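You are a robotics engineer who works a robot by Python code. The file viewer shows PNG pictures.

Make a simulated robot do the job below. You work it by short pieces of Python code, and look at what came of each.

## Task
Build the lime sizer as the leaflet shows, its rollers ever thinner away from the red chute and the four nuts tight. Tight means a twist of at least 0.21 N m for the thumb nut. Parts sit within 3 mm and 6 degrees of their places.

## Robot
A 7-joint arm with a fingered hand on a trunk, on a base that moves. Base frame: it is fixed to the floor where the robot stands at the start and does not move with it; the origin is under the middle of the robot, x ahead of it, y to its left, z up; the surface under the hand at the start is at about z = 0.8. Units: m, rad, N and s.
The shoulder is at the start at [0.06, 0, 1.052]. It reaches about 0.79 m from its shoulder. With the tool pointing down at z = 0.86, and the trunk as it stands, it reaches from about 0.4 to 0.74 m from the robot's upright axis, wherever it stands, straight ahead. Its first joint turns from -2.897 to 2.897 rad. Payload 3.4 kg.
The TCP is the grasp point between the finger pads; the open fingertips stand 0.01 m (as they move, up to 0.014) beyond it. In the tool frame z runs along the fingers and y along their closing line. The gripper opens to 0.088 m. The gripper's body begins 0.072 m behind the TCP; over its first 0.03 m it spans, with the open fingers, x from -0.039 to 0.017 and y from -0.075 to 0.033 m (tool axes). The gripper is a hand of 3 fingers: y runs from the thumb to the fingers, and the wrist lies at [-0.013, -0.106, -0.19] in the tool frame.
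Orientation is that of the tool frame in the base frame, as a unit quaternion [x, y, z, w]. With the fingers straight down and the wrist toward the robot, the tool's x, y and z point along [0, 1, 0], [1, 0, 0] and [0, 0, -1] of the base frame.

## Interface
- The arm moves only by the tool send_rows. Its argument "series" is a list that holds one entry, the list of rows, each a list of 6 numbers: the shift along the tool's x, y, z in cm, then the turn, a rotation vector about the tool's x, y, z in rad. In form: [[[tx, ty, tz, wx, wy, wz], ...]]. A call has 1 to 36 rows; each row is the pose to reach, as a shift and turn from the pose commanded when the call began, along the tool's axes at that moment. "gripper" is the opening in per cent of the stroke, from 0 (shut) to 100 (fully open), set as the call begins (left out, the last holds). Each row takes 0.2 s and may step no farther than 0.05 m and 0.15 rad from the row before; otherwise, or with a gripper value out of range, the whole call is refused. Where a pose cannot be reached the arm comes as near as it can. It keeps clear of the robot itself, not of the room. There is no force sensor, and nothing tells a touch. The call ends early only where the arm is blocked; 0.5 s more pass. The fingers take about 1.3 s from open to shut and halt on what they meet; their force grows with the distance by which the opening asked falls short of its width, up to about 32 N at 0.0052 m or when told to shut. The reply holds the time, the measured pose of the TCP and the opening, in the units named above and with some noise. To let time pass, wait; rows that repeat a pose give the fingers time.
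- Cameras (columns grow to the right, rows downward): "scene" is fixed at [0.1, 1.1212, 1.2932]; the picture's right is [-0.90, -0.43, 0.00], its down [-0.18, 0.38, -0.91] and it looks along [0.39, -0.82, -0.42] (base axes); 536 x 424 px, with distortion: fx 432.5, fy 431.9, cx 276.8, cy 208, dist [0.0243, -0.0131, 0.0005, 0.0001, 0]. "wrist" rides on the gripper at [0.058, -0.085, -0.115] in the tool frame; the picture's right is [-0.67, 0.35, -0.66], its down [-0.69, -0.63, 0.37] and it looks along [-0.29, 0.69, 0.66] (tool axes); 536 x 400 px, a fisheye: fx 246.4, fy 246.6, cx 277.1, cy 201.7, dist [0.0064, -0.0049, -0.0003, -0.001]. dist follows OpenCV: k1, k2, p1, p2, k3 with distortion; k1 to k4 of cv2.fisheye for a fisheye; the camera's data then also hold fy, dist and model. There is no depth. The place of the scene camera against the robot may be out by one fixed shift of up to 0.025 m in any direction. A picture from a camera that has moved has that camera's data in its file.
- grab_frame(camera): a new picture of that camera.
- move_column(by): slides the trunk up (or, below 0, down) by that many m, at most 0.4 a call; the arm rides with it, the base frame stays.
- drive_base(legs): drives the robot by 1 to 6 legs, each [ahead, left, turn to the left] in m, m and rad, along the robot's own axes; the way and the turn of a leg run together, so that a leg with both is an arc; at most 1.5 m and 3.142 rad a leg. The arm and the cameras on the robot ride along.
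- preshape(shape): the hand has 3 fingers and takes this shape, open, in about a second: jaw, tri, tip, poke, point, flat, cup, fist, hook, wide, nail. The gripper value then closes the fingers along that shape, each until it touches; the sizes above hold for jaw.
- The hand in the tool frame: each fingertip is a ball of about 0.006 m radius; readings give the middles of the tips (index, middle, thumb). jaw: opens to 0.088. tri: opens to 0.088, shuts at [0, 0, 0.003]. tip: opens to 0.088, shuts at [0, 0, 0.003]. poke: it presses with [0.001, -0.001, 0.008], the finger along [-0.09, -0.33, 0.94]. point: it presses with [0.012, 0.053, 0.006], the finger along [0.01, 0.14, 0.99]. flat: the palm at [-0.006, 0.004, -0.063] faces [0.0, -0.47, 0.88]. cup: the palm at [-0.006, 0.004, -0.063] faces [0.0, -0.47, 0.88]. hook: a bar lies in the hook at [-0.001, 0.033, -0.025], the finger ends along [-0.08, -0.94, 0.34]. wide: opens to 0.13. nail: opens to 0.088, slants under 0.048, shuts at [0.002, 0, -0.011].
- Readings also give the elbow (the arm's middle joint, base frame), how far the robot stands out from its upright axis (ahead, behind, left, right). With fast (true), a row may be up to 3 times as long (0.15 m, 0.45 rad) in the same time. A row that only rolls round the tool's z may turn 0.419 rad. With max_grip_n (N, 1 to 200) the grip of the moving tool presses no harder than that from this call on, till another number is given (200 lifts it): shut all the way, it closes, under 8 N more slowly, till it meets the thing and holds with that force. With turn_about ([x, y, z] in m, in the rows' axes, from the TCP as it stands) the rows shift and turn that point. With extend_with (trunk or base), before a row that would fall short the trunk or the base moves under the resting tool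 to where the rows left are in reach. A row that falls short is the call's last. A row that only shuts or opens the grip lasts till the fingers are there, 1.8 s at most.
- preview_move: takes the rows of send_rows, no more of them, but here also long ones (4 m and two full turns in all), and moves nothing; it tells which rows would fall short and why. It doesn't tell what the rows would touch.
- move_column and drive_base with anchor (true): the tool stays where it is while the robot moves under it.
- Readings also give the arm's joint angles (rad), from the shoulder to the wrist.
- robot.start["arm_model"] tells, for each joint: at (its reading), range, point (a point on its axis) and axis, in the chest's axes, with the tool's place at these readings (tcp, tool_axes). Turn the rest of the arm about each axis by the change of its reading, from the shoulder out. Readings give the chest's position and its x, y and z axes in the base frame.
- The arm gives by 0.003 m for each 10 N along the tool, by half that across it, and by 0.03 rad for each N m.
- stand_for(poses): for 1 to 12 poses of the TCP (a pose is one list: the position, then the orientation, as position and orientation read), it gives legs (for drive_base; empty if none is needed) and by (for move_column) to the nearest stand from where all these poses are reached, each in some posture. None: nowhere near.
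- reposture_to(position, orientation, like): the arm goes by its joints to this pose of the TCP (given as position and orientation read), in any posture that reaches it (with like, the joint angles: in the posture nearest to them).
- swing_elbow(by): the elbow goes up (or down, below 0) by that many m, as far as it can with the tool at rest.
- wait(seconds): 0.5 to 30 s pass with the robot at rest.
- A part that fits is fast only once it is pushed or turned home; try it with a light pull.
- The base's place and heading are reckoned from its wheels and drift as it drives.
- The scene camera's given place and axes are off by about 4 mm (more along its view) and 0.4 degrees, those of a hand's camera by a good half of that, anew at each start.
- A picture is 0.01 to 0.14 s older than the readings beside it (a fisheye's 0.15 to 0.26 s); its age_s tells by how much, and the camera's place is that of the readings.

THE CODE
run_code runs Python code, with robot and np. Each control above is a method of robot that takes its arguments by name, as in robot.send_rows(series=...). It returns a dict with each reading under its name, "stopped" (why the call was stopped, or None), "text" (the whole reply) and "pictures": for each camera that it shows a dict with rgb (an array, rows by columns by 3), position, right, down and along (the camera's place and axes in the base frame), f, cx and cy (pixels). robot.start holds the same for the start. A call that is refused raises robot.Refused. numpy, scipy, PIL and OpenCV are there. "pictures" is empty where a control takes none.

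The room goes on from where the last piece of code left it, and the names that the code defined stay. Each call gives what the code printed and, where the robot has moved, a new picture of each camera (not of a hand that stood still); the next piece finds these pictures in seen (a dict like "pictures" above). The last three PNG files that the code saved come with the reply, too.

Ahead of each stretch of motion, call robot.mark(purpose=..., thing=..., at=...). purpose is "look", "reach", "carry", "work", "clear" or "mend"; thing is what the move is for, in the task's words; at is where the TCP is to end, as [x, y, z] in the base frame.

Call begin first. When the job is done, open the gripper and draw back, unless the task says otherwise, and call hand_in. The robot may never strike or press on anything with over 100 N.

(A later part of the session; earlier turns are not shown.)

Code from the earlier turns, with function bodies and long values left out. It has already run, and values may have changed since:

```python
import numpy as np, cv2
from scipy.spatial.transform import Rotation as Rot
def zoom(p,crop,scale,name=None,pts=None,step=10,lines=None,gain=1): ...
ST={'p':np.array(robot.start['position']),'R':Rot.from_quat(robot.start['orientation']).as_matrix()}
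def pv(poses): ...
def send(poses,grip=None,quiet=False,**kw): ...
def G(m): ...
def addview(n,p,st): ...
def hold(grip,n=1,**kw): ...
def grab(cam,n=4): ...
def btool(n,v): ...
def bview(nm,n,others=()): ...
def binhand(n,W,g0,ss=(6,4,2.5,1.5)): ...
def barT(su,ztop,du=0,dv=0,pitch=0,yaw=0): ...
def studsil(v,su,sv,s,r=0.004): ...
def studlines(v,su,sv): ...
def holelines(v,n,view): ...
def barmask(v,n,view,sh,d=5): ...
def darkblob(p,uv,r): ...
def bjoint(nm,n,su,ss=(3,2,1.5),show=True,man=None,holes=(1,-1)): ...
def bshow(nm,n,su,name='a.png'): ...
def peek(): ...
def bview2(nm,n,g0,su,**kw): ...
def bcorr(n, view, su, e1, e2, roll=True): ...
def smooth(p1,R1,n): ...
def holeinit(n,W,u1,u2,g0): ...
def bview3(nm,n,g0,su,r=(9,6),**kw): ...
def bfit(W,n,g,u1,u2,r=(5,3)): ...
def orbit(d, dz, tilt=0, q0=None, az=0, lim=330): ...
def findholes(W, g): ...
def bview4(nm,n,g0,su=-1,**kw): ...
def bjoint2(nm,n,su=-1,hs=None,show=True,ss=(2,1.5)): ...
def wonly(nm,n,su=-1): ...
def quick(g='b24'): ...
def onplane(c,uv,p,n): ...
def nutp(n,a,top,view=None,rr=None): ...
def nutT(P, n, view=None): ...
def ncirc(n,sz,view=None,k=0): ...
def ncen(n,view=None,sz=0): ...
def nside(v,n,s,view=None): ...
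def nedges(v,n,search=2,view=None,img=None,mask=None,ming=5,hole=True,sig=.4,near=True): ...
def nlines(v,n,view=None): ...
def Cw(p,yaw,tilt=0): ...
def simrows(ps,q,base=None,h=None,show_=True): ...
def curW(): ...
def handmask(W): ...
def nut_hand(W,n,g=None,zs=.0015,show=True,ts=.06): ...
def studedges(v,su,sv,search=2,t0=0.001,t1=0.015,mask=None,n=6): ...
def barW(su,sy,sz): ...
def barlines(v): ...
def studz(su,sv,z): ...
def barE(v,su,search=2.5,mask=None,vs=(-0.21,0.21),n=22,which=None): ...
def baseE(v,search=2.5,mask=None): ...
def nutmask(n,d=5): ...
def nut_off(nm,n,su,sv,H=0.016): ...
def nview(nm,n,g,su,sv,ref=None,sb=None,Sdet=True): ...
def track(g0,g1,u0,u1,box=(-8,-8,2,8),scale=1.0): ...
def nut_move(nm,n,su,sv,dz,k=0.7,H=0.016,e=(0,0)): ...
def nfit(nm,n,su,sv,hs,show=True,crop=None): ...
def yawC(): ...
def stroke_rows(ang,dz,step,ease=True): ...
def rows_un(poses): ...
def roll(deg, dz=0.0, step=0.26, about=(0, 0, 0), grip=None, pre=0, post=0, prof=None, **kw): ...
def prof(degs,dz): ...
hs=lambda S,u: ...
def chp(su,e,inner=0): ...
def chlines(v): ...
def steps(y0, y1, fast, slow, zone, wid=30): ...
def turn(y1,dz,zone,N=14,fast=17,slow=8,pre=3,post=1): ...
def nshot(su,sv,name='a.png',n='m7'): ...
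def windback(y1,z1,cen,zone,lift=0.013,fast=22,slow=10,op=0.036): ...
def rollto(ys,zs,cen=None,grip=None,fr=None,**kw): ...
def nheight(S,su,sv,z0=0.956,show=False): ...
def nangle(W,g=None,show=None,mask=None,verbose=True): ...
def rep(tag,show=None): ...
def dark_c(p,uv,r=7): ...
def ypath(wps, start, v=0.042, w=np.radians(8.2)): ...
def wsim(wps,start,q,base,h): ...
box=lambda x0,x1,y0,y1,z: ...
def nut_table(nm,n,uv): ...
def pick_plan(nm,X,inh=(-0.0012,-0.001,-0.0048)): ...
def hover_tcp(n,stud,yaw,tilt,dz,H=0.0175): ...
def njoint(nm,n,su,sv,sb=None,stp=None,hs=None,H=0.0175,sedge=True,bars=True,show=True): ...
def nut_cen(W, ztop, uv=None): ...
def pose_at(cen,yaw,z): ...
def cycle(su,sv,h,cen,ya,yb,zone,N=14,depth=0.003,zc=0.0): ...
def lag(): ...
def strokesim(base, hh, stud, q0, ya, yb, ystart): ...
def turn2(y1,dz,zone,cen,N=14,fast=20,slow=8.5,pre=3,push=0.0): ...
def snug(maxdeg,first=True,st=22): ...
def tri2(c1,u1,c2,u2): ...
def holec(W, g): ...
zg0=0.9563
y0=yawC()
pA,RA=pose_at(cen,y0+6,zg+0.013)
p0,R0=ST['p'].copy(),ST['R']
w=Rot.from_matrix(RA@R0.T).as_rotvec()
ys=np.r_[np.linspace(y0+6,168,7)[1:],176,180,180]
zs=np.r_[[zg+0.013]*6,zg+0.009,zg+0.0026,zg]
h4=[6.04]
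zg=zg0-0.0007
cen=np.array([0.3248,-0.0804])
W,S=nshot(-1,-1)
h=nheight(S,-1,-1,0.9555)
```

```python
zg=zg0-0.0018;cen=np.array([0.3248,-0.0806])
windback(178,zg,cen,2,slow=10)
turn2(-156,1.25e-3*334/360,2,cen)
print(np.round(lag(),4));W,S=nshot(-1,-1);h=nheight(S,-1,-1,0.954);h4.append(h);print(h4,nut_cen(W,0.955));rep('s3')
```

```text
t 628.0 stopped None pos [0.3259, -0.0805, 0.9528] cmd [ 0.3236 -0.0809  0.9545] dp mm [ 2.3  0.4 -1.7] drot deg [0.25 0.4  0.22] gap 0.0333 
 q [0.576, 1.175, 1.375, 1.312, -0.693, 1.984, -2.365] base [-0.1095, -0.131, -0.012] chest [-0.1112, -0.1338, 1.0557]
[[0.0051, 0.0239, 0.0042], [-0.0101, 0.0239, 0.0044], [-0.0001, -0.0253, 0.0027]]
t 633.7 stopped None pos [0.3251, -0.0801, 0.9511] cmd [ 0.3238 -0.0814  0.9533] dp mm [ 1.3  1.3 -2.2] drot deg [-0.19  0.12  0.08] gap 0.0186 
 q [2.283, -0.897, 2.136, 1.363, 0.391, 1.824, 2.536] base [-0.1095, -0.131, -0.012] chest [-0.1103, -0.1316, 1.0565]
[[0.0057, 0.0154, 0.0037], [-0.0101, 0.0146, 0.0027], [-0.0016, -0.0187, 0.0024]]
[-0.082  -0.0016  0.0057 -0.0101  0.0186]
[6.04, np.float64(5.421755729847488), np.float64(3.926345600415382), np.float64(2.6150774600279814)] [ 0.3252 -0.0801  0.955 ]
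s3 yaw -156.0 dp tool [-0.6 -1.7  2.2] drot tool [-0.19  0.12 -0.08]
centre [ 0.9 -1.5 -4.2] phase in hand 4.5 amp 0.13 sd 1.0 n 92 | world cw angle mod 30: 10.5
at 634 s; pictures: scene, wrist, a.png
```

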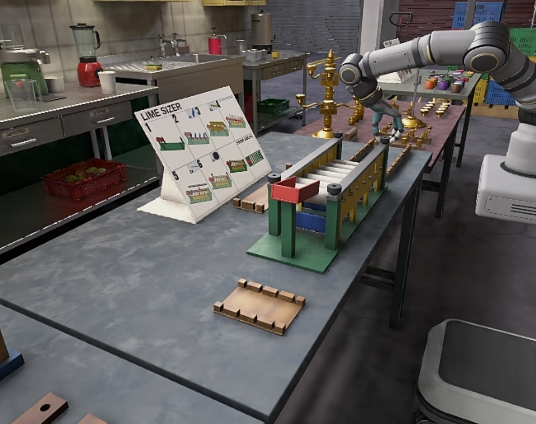

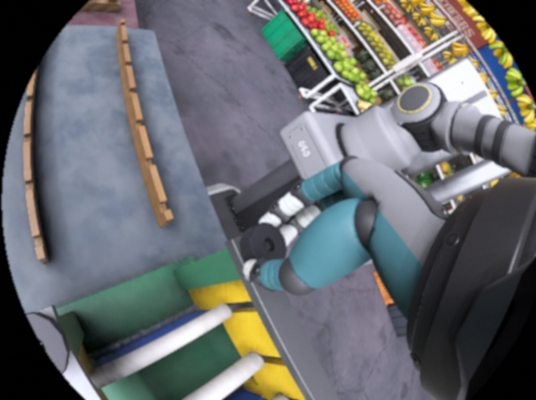

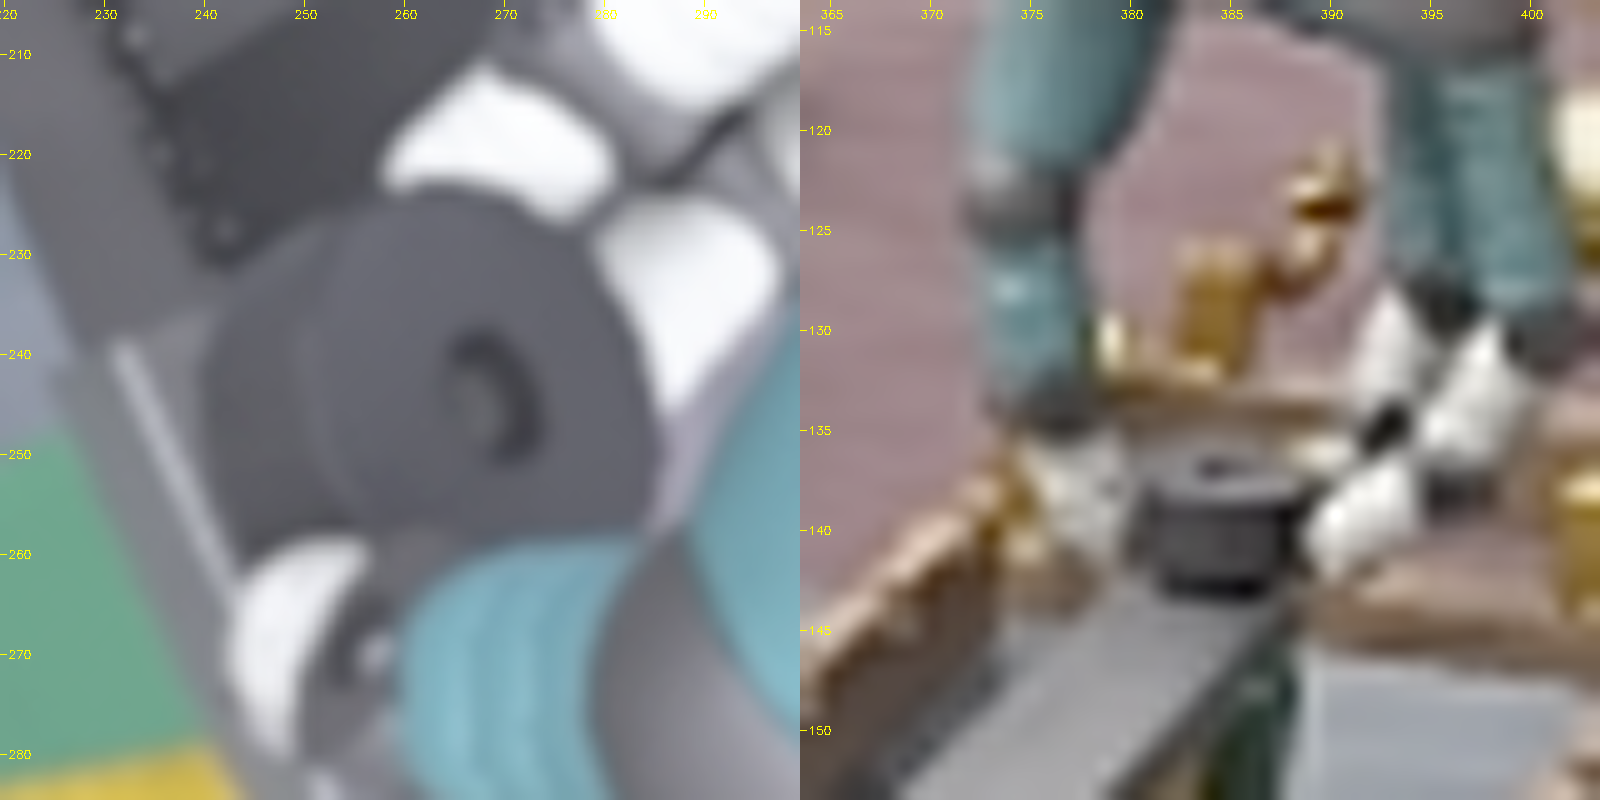

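```python
zg=zg0-0.003;cen=np.array([0.3250,-0.0804])
windback(92,zg,cen,2,slow=10)
turn(-23,1.25e-3*115/360,2,N=14,fast=20,slow=8.5,post=0)
print(np.round(lag(),4));W,S=nshot(-1,-1);rep('s4')
```

```text
t 639.0 stopped None pos [0.3276, -0.0794, 0.9523] cmd [ 0.3247 -0.0792  0.9533] dp mm [ 2.9 -0.2 -1. ] drot deg [0.23 0.12 0.18] gap 0.036 
 q [1.145, 1.403, 1.714, 1.815, -0.841, 1.285, -0.981] base [-0.1095, -0.131, -0.012] chest [-0.1106, -0.1328, 1.0556]
[[0.0051, 0.024, 0.0038], [-0.0101, 0.0244, 0.0032], [-0.0002, -0.0249, 0.0027]]
t 642.5 stopped None pos [0.3277, -0.081, 0.9511] cmd [ 0.3262 -0.0806  0.9529] dp mm [ 1.5 -0.4 -1.8] drot deg [0.   0.   0.16] gap 0.0215 
 q [1.515, 0.066, 1.829, 2.295, -0.986, 0.552, 1.47] base [-0.1095, -0.131, -0.012] chest [-0.1107, -0.1321, 1.0565]
[[0.0051, 0.0159, 0.0026], [-0.0103, 0.0143, 0.0028], [-0.0023, -0.0203, 0.0026]]
[-0.1576 -0.0023  0.0051 -0.0103  0.0215]
s4 yaw -23.0 dp tool [0.2 1.5 1.8] drot tool [ 0.    0.   -0.16]
centre [ 0.4 -1.  -4.5] phase in hand 5.7 amp 0.20 sd 0.6 n 98 | world cw angle mod 30: 28.5
at 642 s; pictures: scene, wrist, a.png
```

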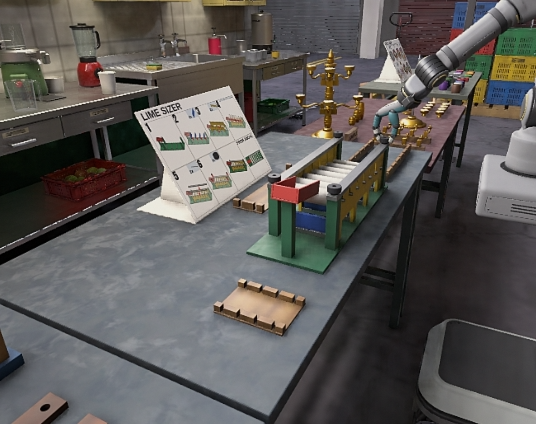

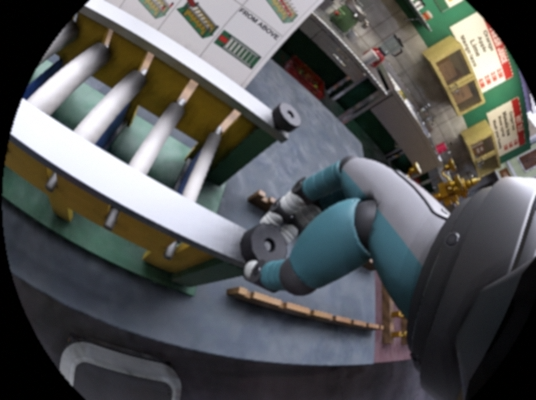

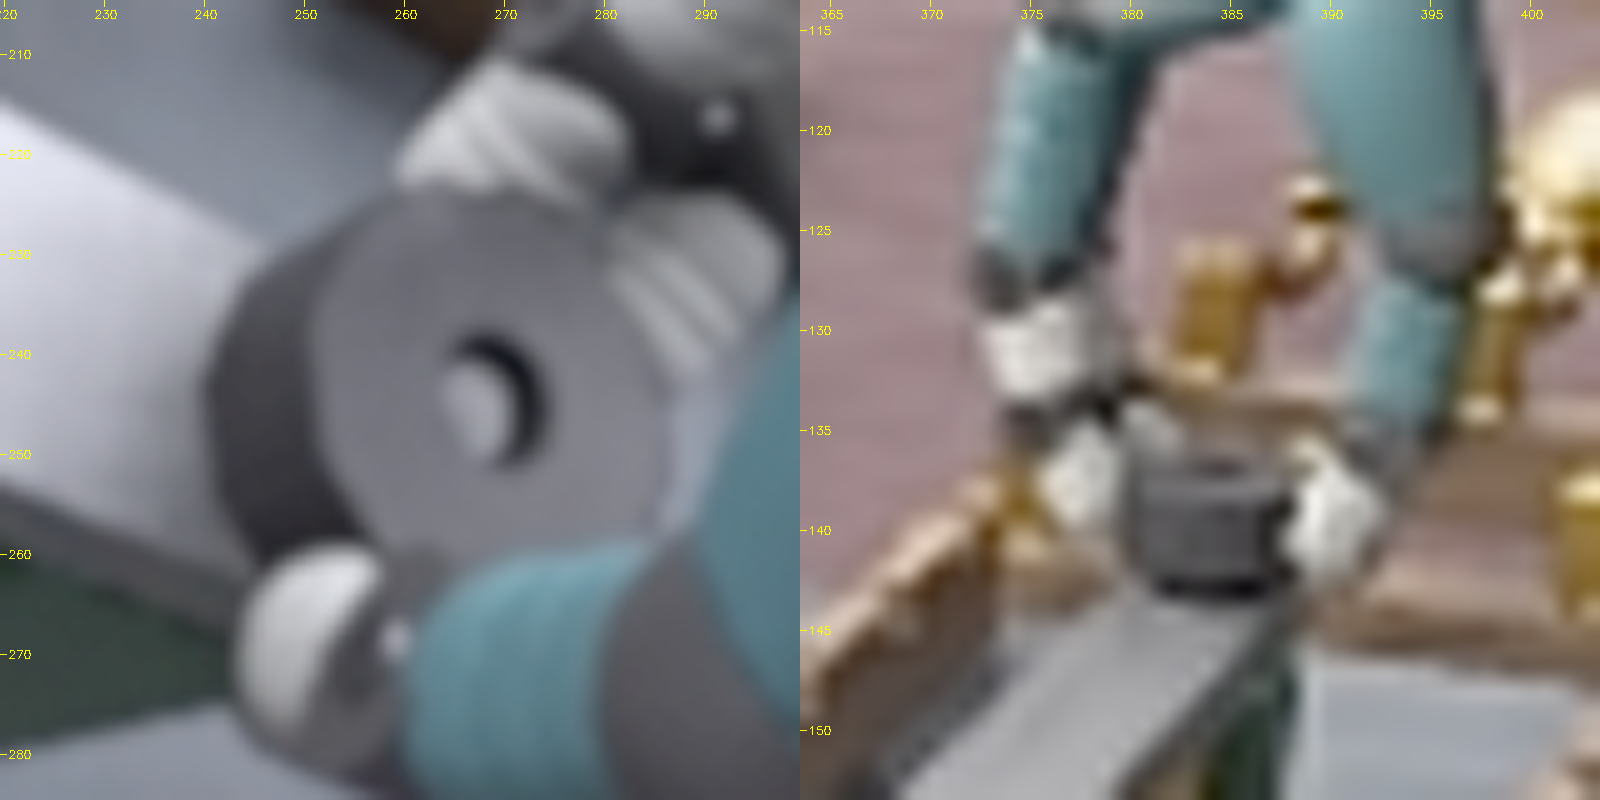

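```python
y0=ST['yaw'];z=ST['p'][2]
rollto([y0,y0-9,y0-20,y0-31,y0-38],[z]*5,grip=0,max_grip_n=200)
print(np.round(lag(),4));W,a=rep('sn',show='b.png')
```

```text
t 644.0 stopped None pos [0.3274, -0.0825, 0.9521] cmd [ 0.3258 -0.0813  0.9529] dp mm [ 1.6 -1.2 -0.8] drot deg [-0.14  0.08  0.29] gap 0.0161 
 q [1.656, -0.407, 1.953, 2.063, -0.356, 0.833, 1.627] base [-0.1095, -0.131, -0.012] chest [-0.1107, -0.1321, 1.0565]
[[0.0061, 0.0143, 0.003], [-0.0113, 0.0127, 0.0027], [-0.0045, -0.0182, 0.0019]]
[-0.2948 -0.0045  0.0061 -0.0113  0.0161]
sn yaw -61.0 dp tool [0.8 1.8 0.8] drot tool [-0.08 -0.14 -0.29]
centre [-0.2 -0.1 -3.7] phase in hand -5.6 amp 0.18 sd 0.4 n 99 | world cw angle mod 30: 25.1
at 644 s; pictures: scene, wrist, b.png
```

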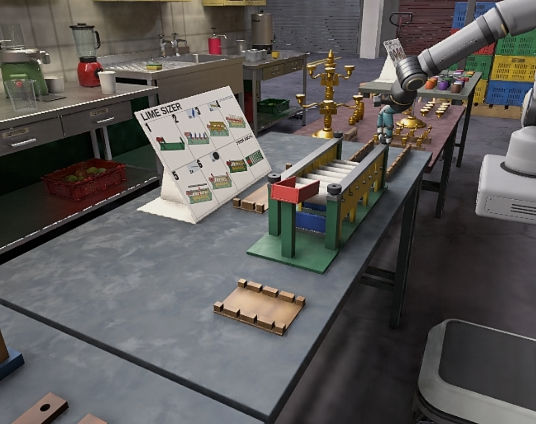

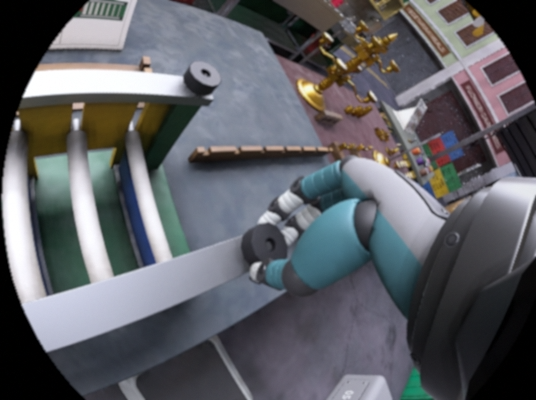

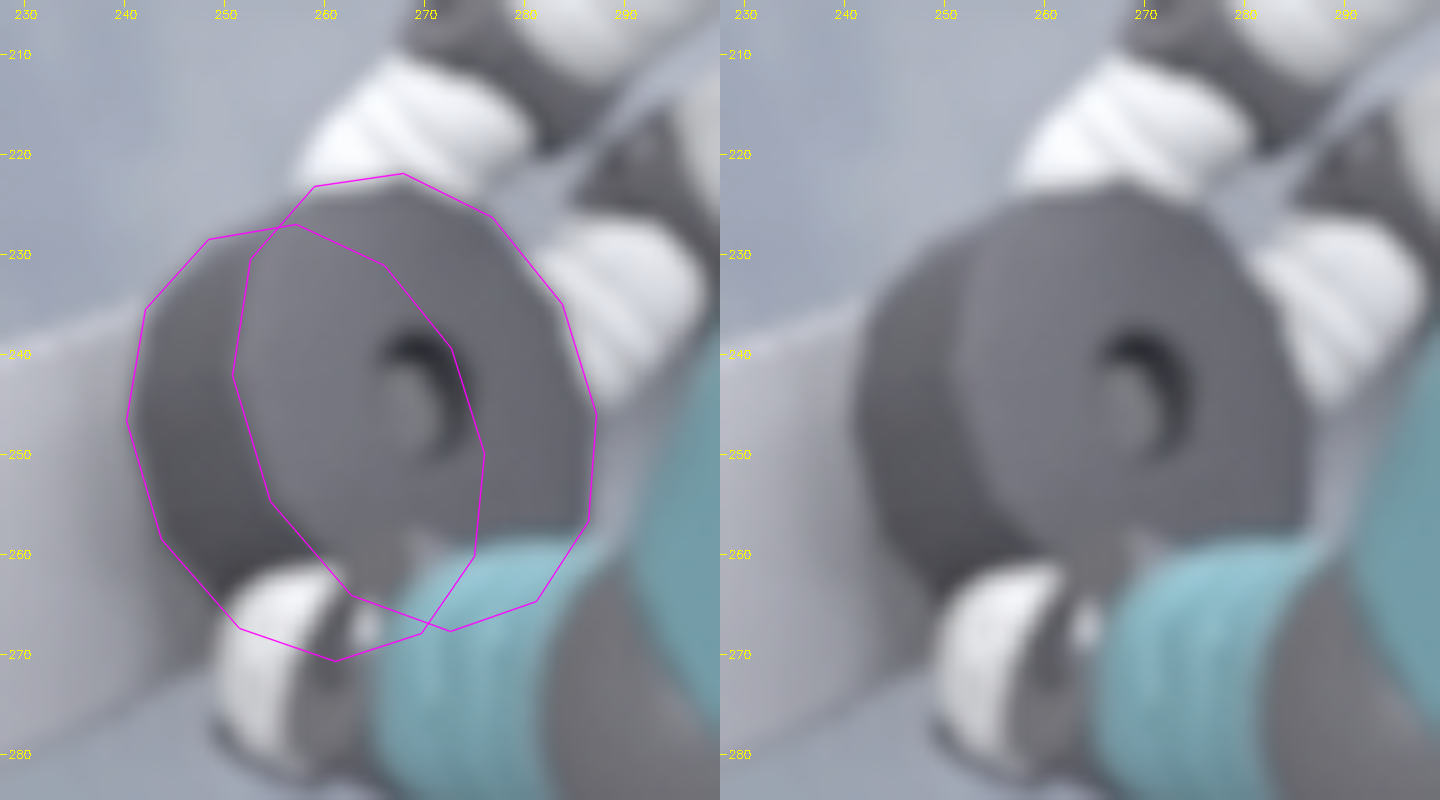

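```python
snug(22,first=False,st=22)
W,a=rep('sn',show='b.png')
```

```text
t 644.8 stopped None pos [0.3269, -0.0829, 0.9521] cmd [ 0.3254 -0.0816  0.9529] dp mm [ 1.5 -1.3 -0.8] drot deg [-0.11 -0.12  0.45] gap 0.0155 
 q [1.803, -0.565, 2.039, 1.887, -0.159, 1.082, 1.789] base [-0.1096, -0.131, -0.012] chest [-0.1107, -0.1318, 1.0569]
[[0.006, 0.0141, 0.0031], [-0.0105, 0.0144, 0.0031], [-0.0058, -0.019, 0.0019]]
   >> -83.0 [-0.4529 -0.0058  0.006  -0.0105  0.0155]
sn yaw -83.0 dp tool [1.3 1.5 0.8] drot tool [-0.12  0.11 -0.45]
centre [ 0.7  0.  -3.6] phase in hand -5.1 amp 0.13 sd 1.0 n 91 | world cw angle mod 30: 17.4
at 645 s; pictures: scene, wrist, b.png
```

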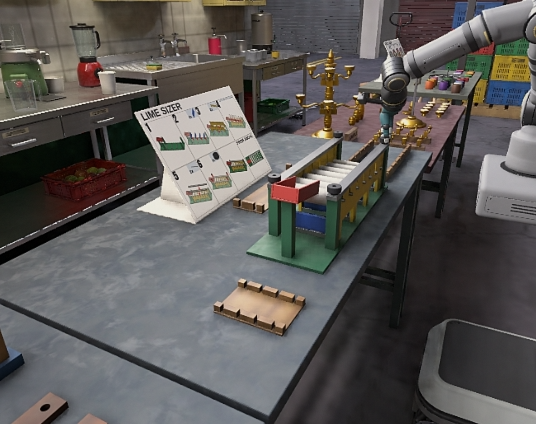

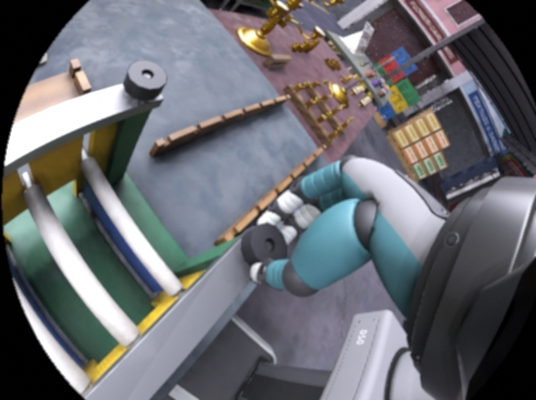

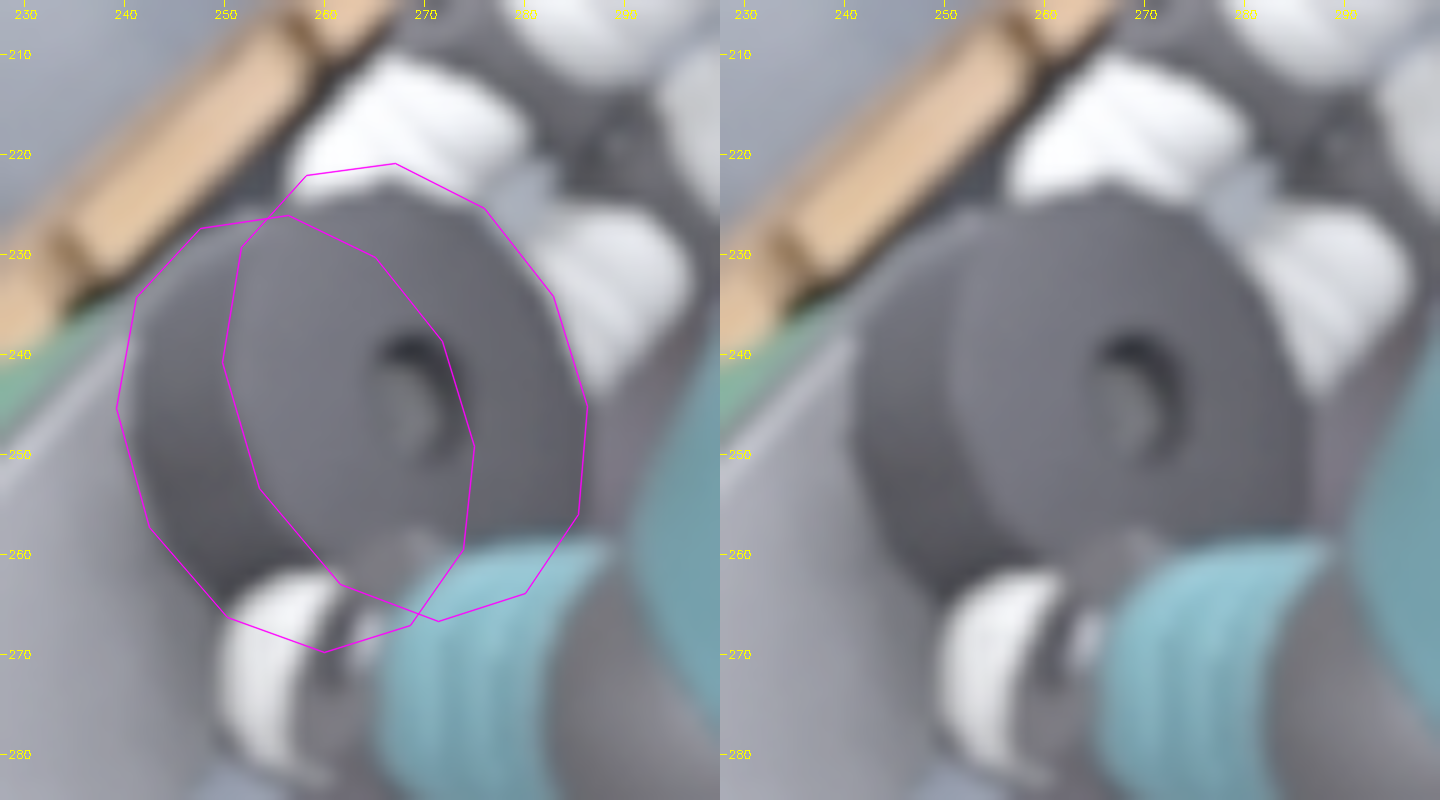

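```python
snug(20,first=False,st=20)
W,a=rep('sn',show='b.png')
```

```text
t 645.6 stopped None pos [0.3276, -0.0815, 0.9503] cmd [ 0.325  -0.0816  0.9529] dp mm [ 2.6  0.1 -2.6] drot deg [-0.47 -0.06  0.83] gap 0.0151 
 q [1.92, -0.714, 2.053, 1.717, 0.019, 1.312, 1.934] base [-0.1095, -0.131, -0.012] chest [-0.1106, -0.1316, 1.057]
[[0.006, 0.0141, 0.0031], [-0.0091, 0.0141, 0.0026], [-0.0065, -0.0177, 0.0007]]
   >> -103.0 [-0.826  -0.0065  0.006  -0.0091  0.0151]
sn yaw -103.0 dp tool [ 2.5 -0.7  2.6] drot tool [-0.44  0.17 -0.83]
centre [-0.  -0.7 -3.7] phase in hand -12.4 amp 0.10 sd 0.7 n 96 | world cw angle mod 30: 29.8
at 646 s; pictures: scene, wrist, b.png
```

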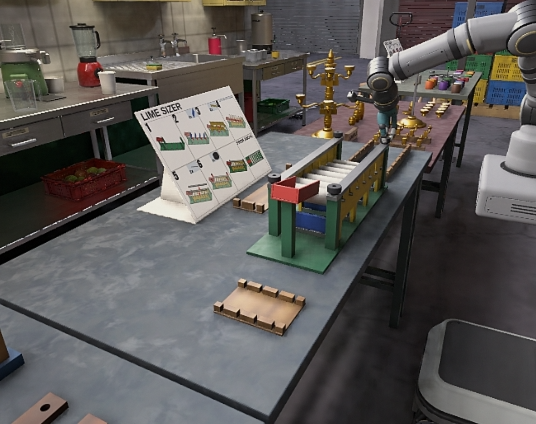

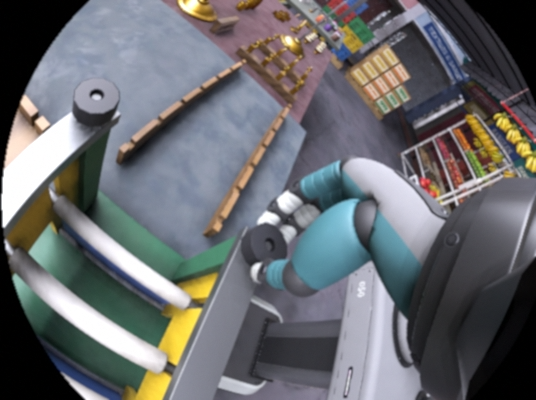

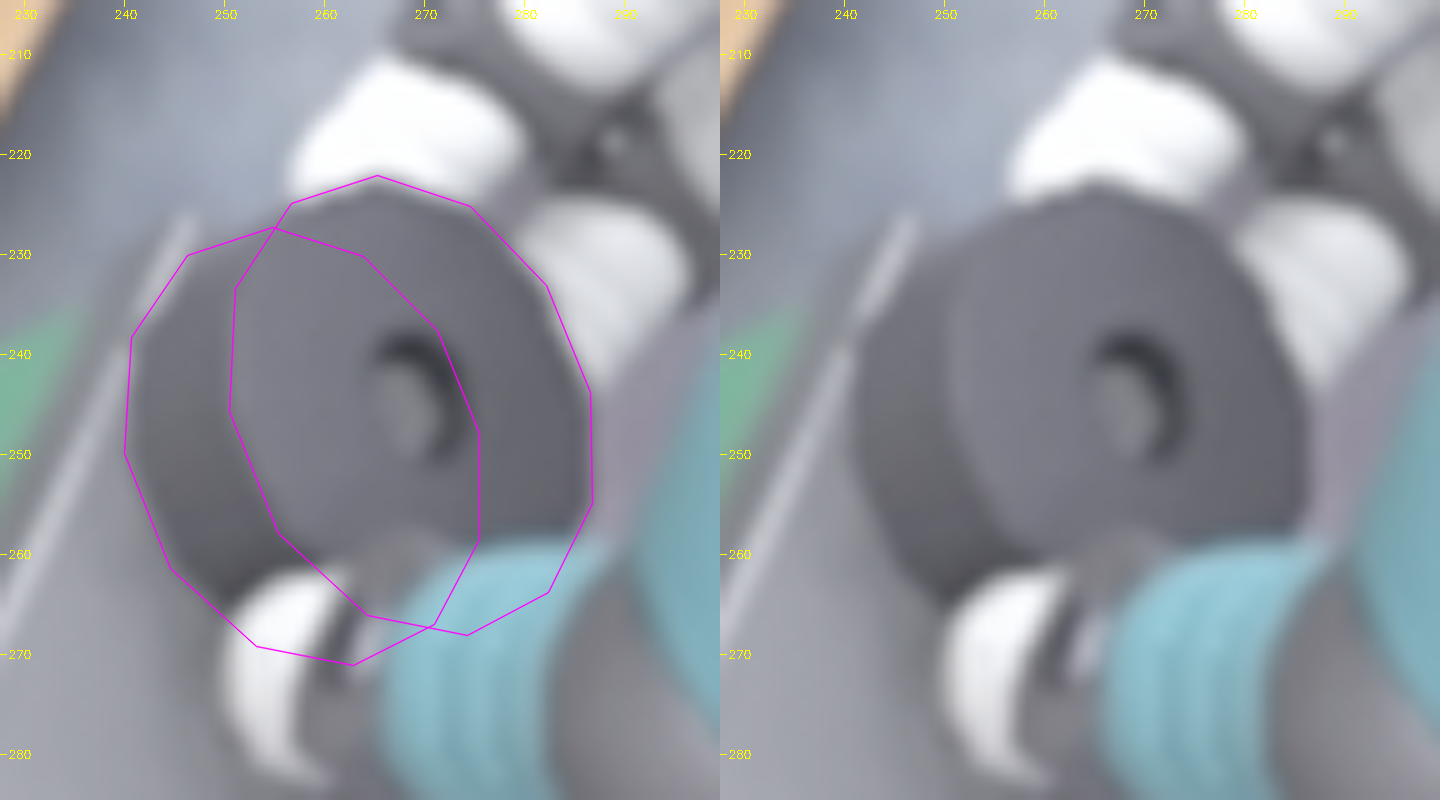

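```python
snug(12,first=False,st=12)
W,a=rep('sn',show='b.png')
```

```text
t 646.4 stopped None pos [0.3278, -0.0812, 0.9505] cmd [ 0.3248 -0.0816  0.9529] dp mm [ 3.   0.4 -2.4] drot deg [-0.65  0.26  1.23] gap 0.0146 
 q [2.007, -0.773, 2.08, 1.614, 0.094, 1.454, 2.047] base [-0.1095, -0.131, -0.012] chest [-0.1101, -0.1326, 1.0564]
[[0.006, 0.0141, 0.0031], [-0.011, 0.0138, 0.003], [-0.0088, -0.0169, 0.0007]]
   >> -115.0 [-1.2345 -0.0088  0.006  -0.011   0.0146]
sn yaw -115.0 dp tool [ 2.6 -1.6  2.4] drot tool [-0.7   0.04 -1.23]
centre [-1.  -0.7 -4. ] phase in hand 7.1 amp 0.11 sd 1.0 n 88 | world cw angle mod 30: 0.9
at 646 s; pictures: scene, wrist, b.png
```

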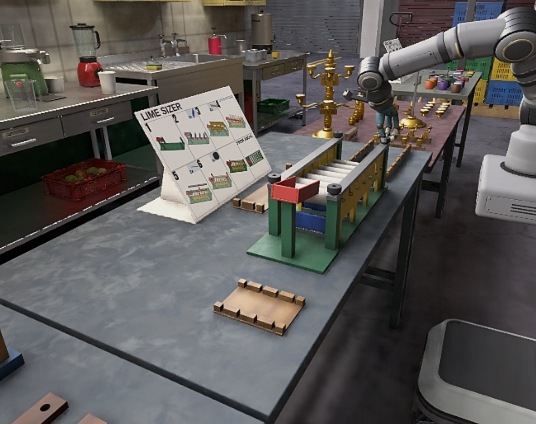

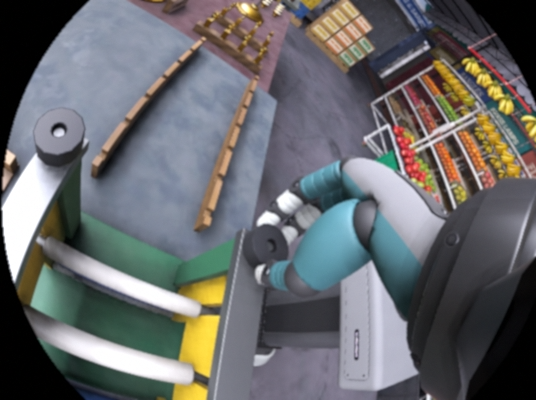

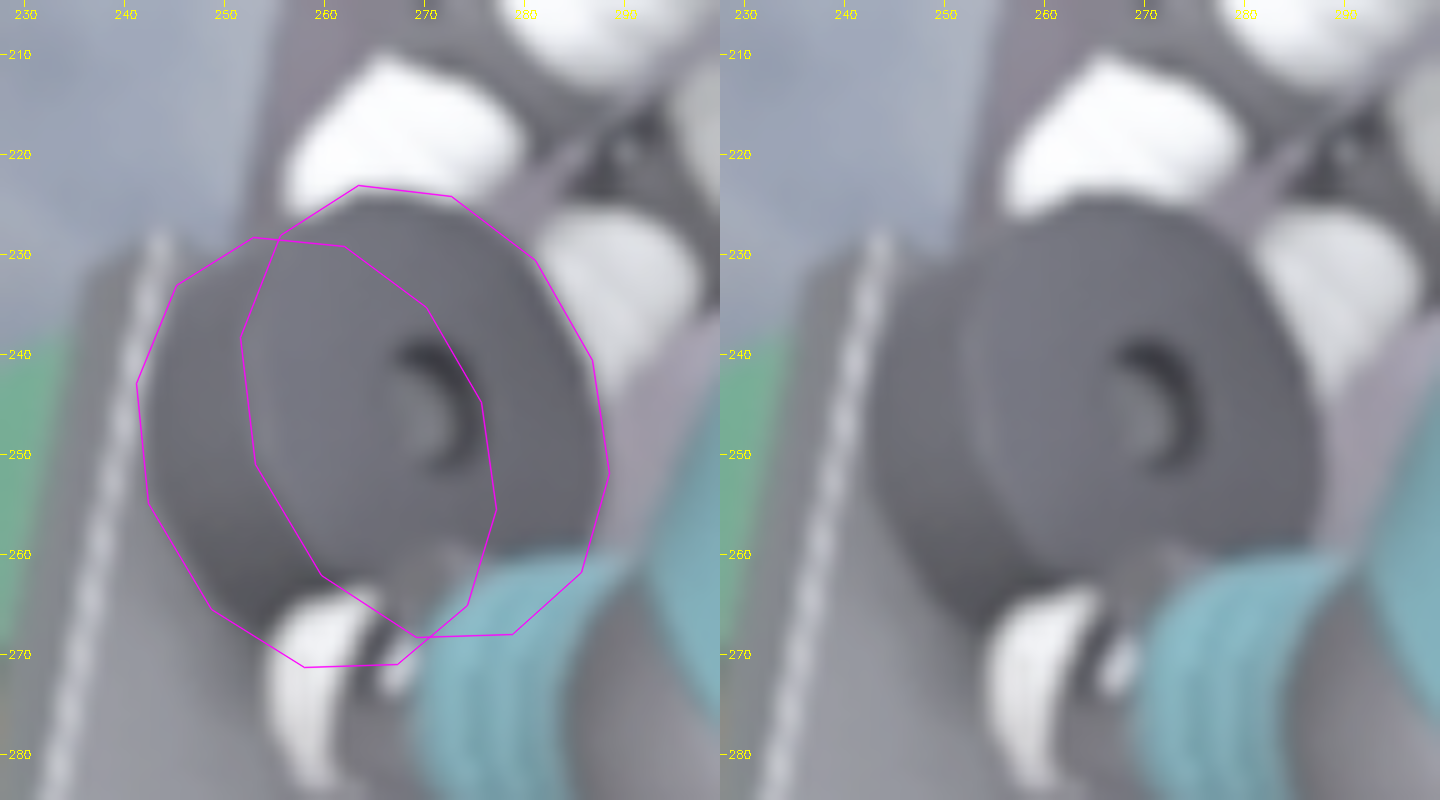

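```python
p0,y0=curW();print(p0,y0)
wps=[(p0+[0,0,0.035],y0,0.018),(p0+[-0.01,0.01,0.09],-85),(np.array([0.29,-0.02,1.11]),5)]
ps=ypath(wps,(p0,y0));print(len(ps));Q=simrows(ps,ST['q']);t=pv(ps);print(t)
robot.mark(purpose='clear',thing='fourth thumb nut',at=[float(x) for x in ps[-1][0]])
hold(G(0.043),1);W,a=rep('open')
if t.startswith('every'):send(ps,100)
W=grab('wrist',8);S=grab('scene',10);addview('W131',W,10)
print([round(float(nheight(S,su,sv,0.954)),2) for su,sv in((1,1),(-1,1),(1,-1),(-1,-1))])
zoom(S,(235,120,410,280),7,'a.png',step=20,gain=1.3);zoom(W,(60,0,400,340),3.5,'b.png',step=20)
```

```text
[ 0.3282 -0.0794  0.9519] -113.91714803013467
19
  q [ 1.33  0.84  2.26  2.09 -1.16  1.31  1.05] err 0.0001 step 0.26 margin [0.86 0.69 0.3  0.48 1.7  0.49 0.94] elbow zmin 1.24
every row is in reach
fingertips at the last pose, as now bent (base frame): [[0.304, -0.014, 1.106], [0.305, -0.032, 1.106], [0.274, -0.032, 1.108]]
t 648.0 stopped None pos [0.3277, -0.0791, 0.9507] cmd [ 0.3248 -0.0816  0.9529] dp mm [ 2.9  2.5 -2.2] drot deg [-0.06  0.25  0.29] gap 0.0438 
 q [2.014, -0.775, 2.082, 1.604, 0.105, 1.466, 2.053] base [-0.1096, -0.131, -0.012] chest [-0.11, -0.1324, 1.0564]
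open yaw -115.0 dp tool [ 1.6 -3.5  2.2] drot tool [-0.16 -0.2  -0.29]
centre [-0.2  0.7 -4.2] phase in hand 6.6 amp 0.13 sd 1.1 n 92 | world cw angle mod 30: 1.3
t 652.2 stopped None pos [0.289, -0.0221, 1.1096] cmd [ 0.2877 -0.0215  1.111 ] dp mm [ 1.3 -0.6 -1.4] drot deg [ 0.08 -0.08  0.06] gap 0.0875 
 q [1.351, 0.81, 2.258, 2.082, -1.141, 1.274, 1.033] base [-0.1095, -0.131, -0.012] chest [-0.1103, -0.1331, 1.0559]
[2.74, 3.49, 2.51, 2.31]
at 652 s; pictures: scene, wrist, a.png, b.png
```

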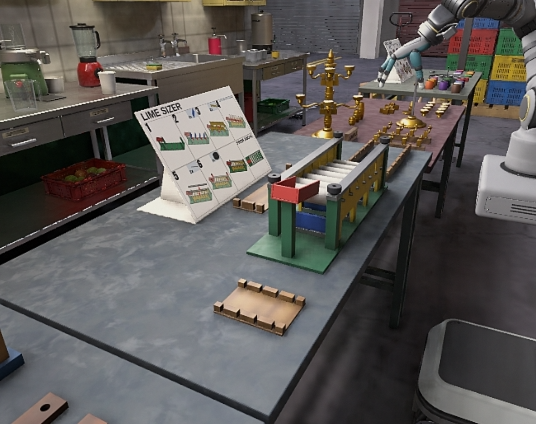

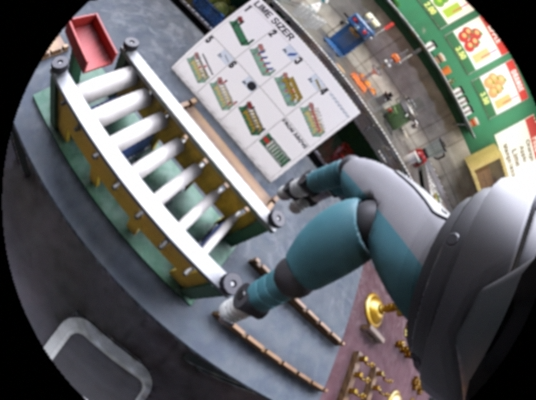

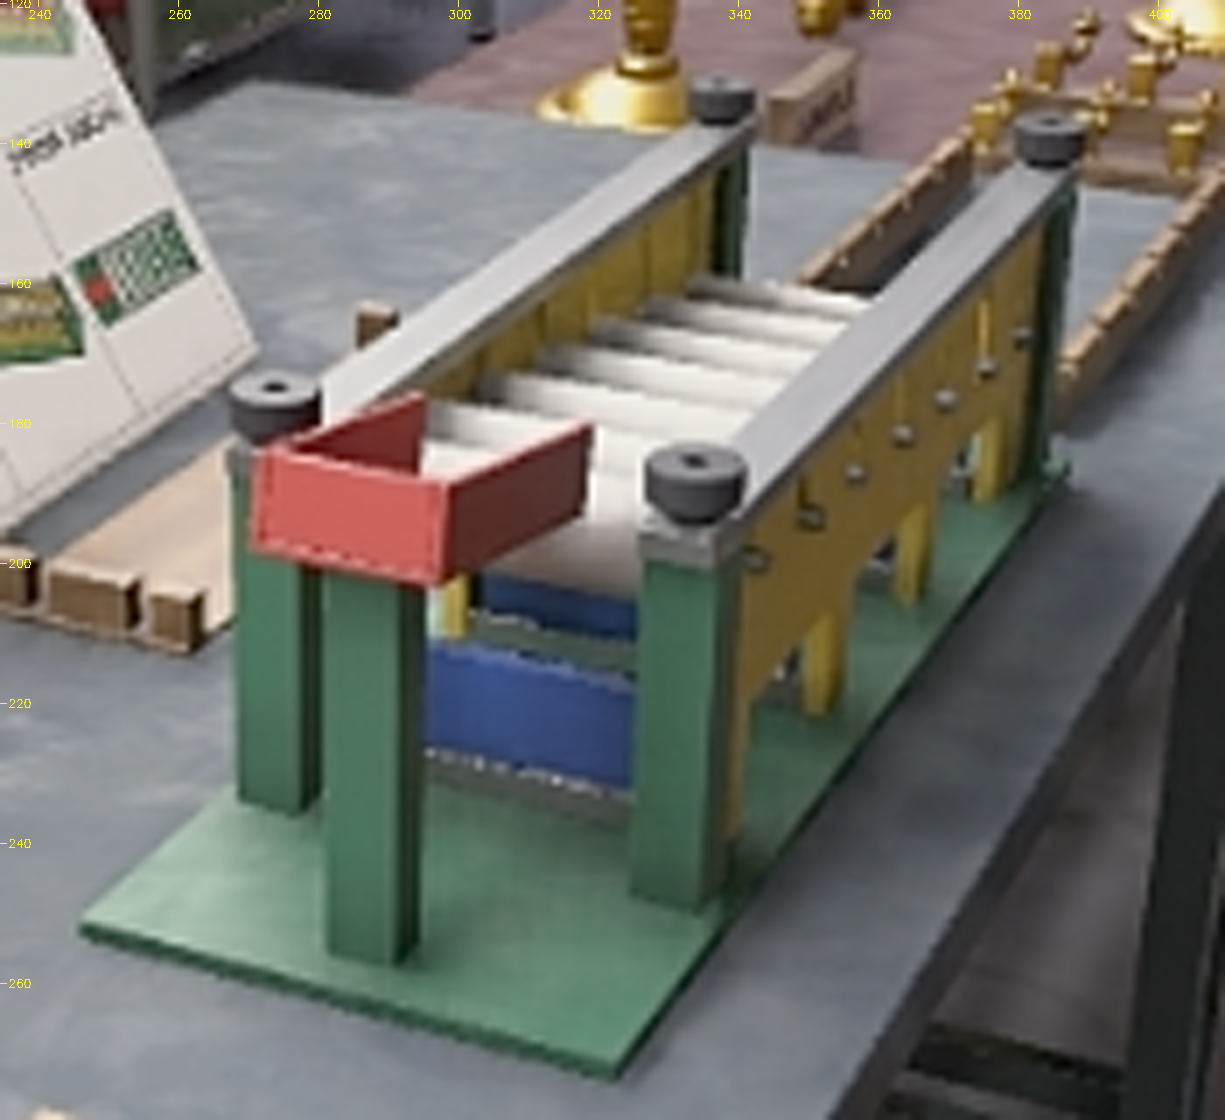

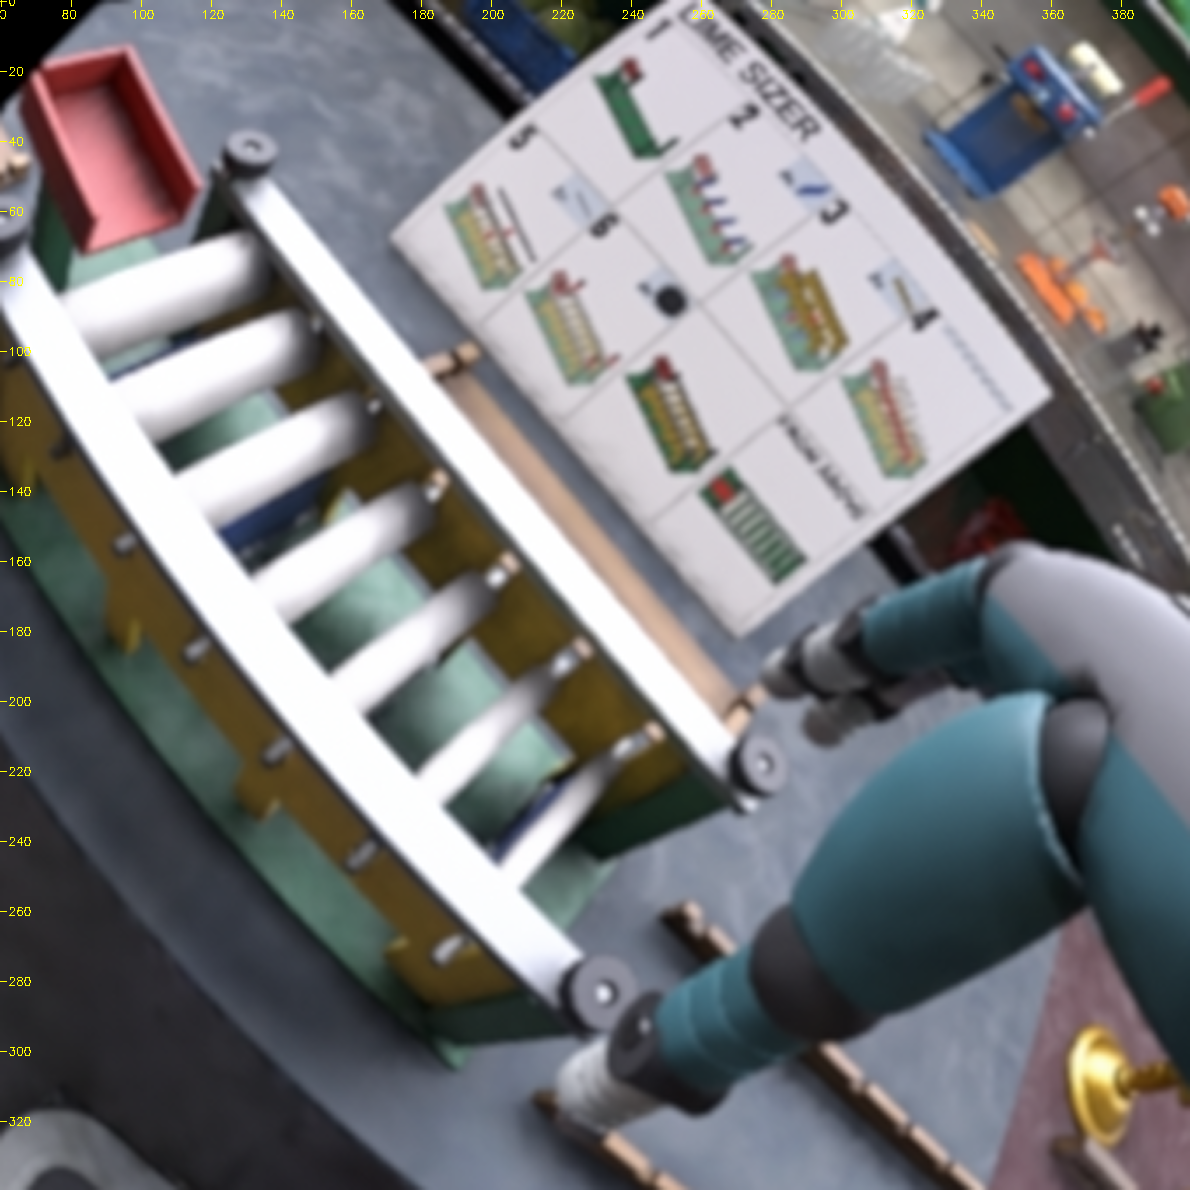

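Request:
hand_in()

```text
Handed in.
```

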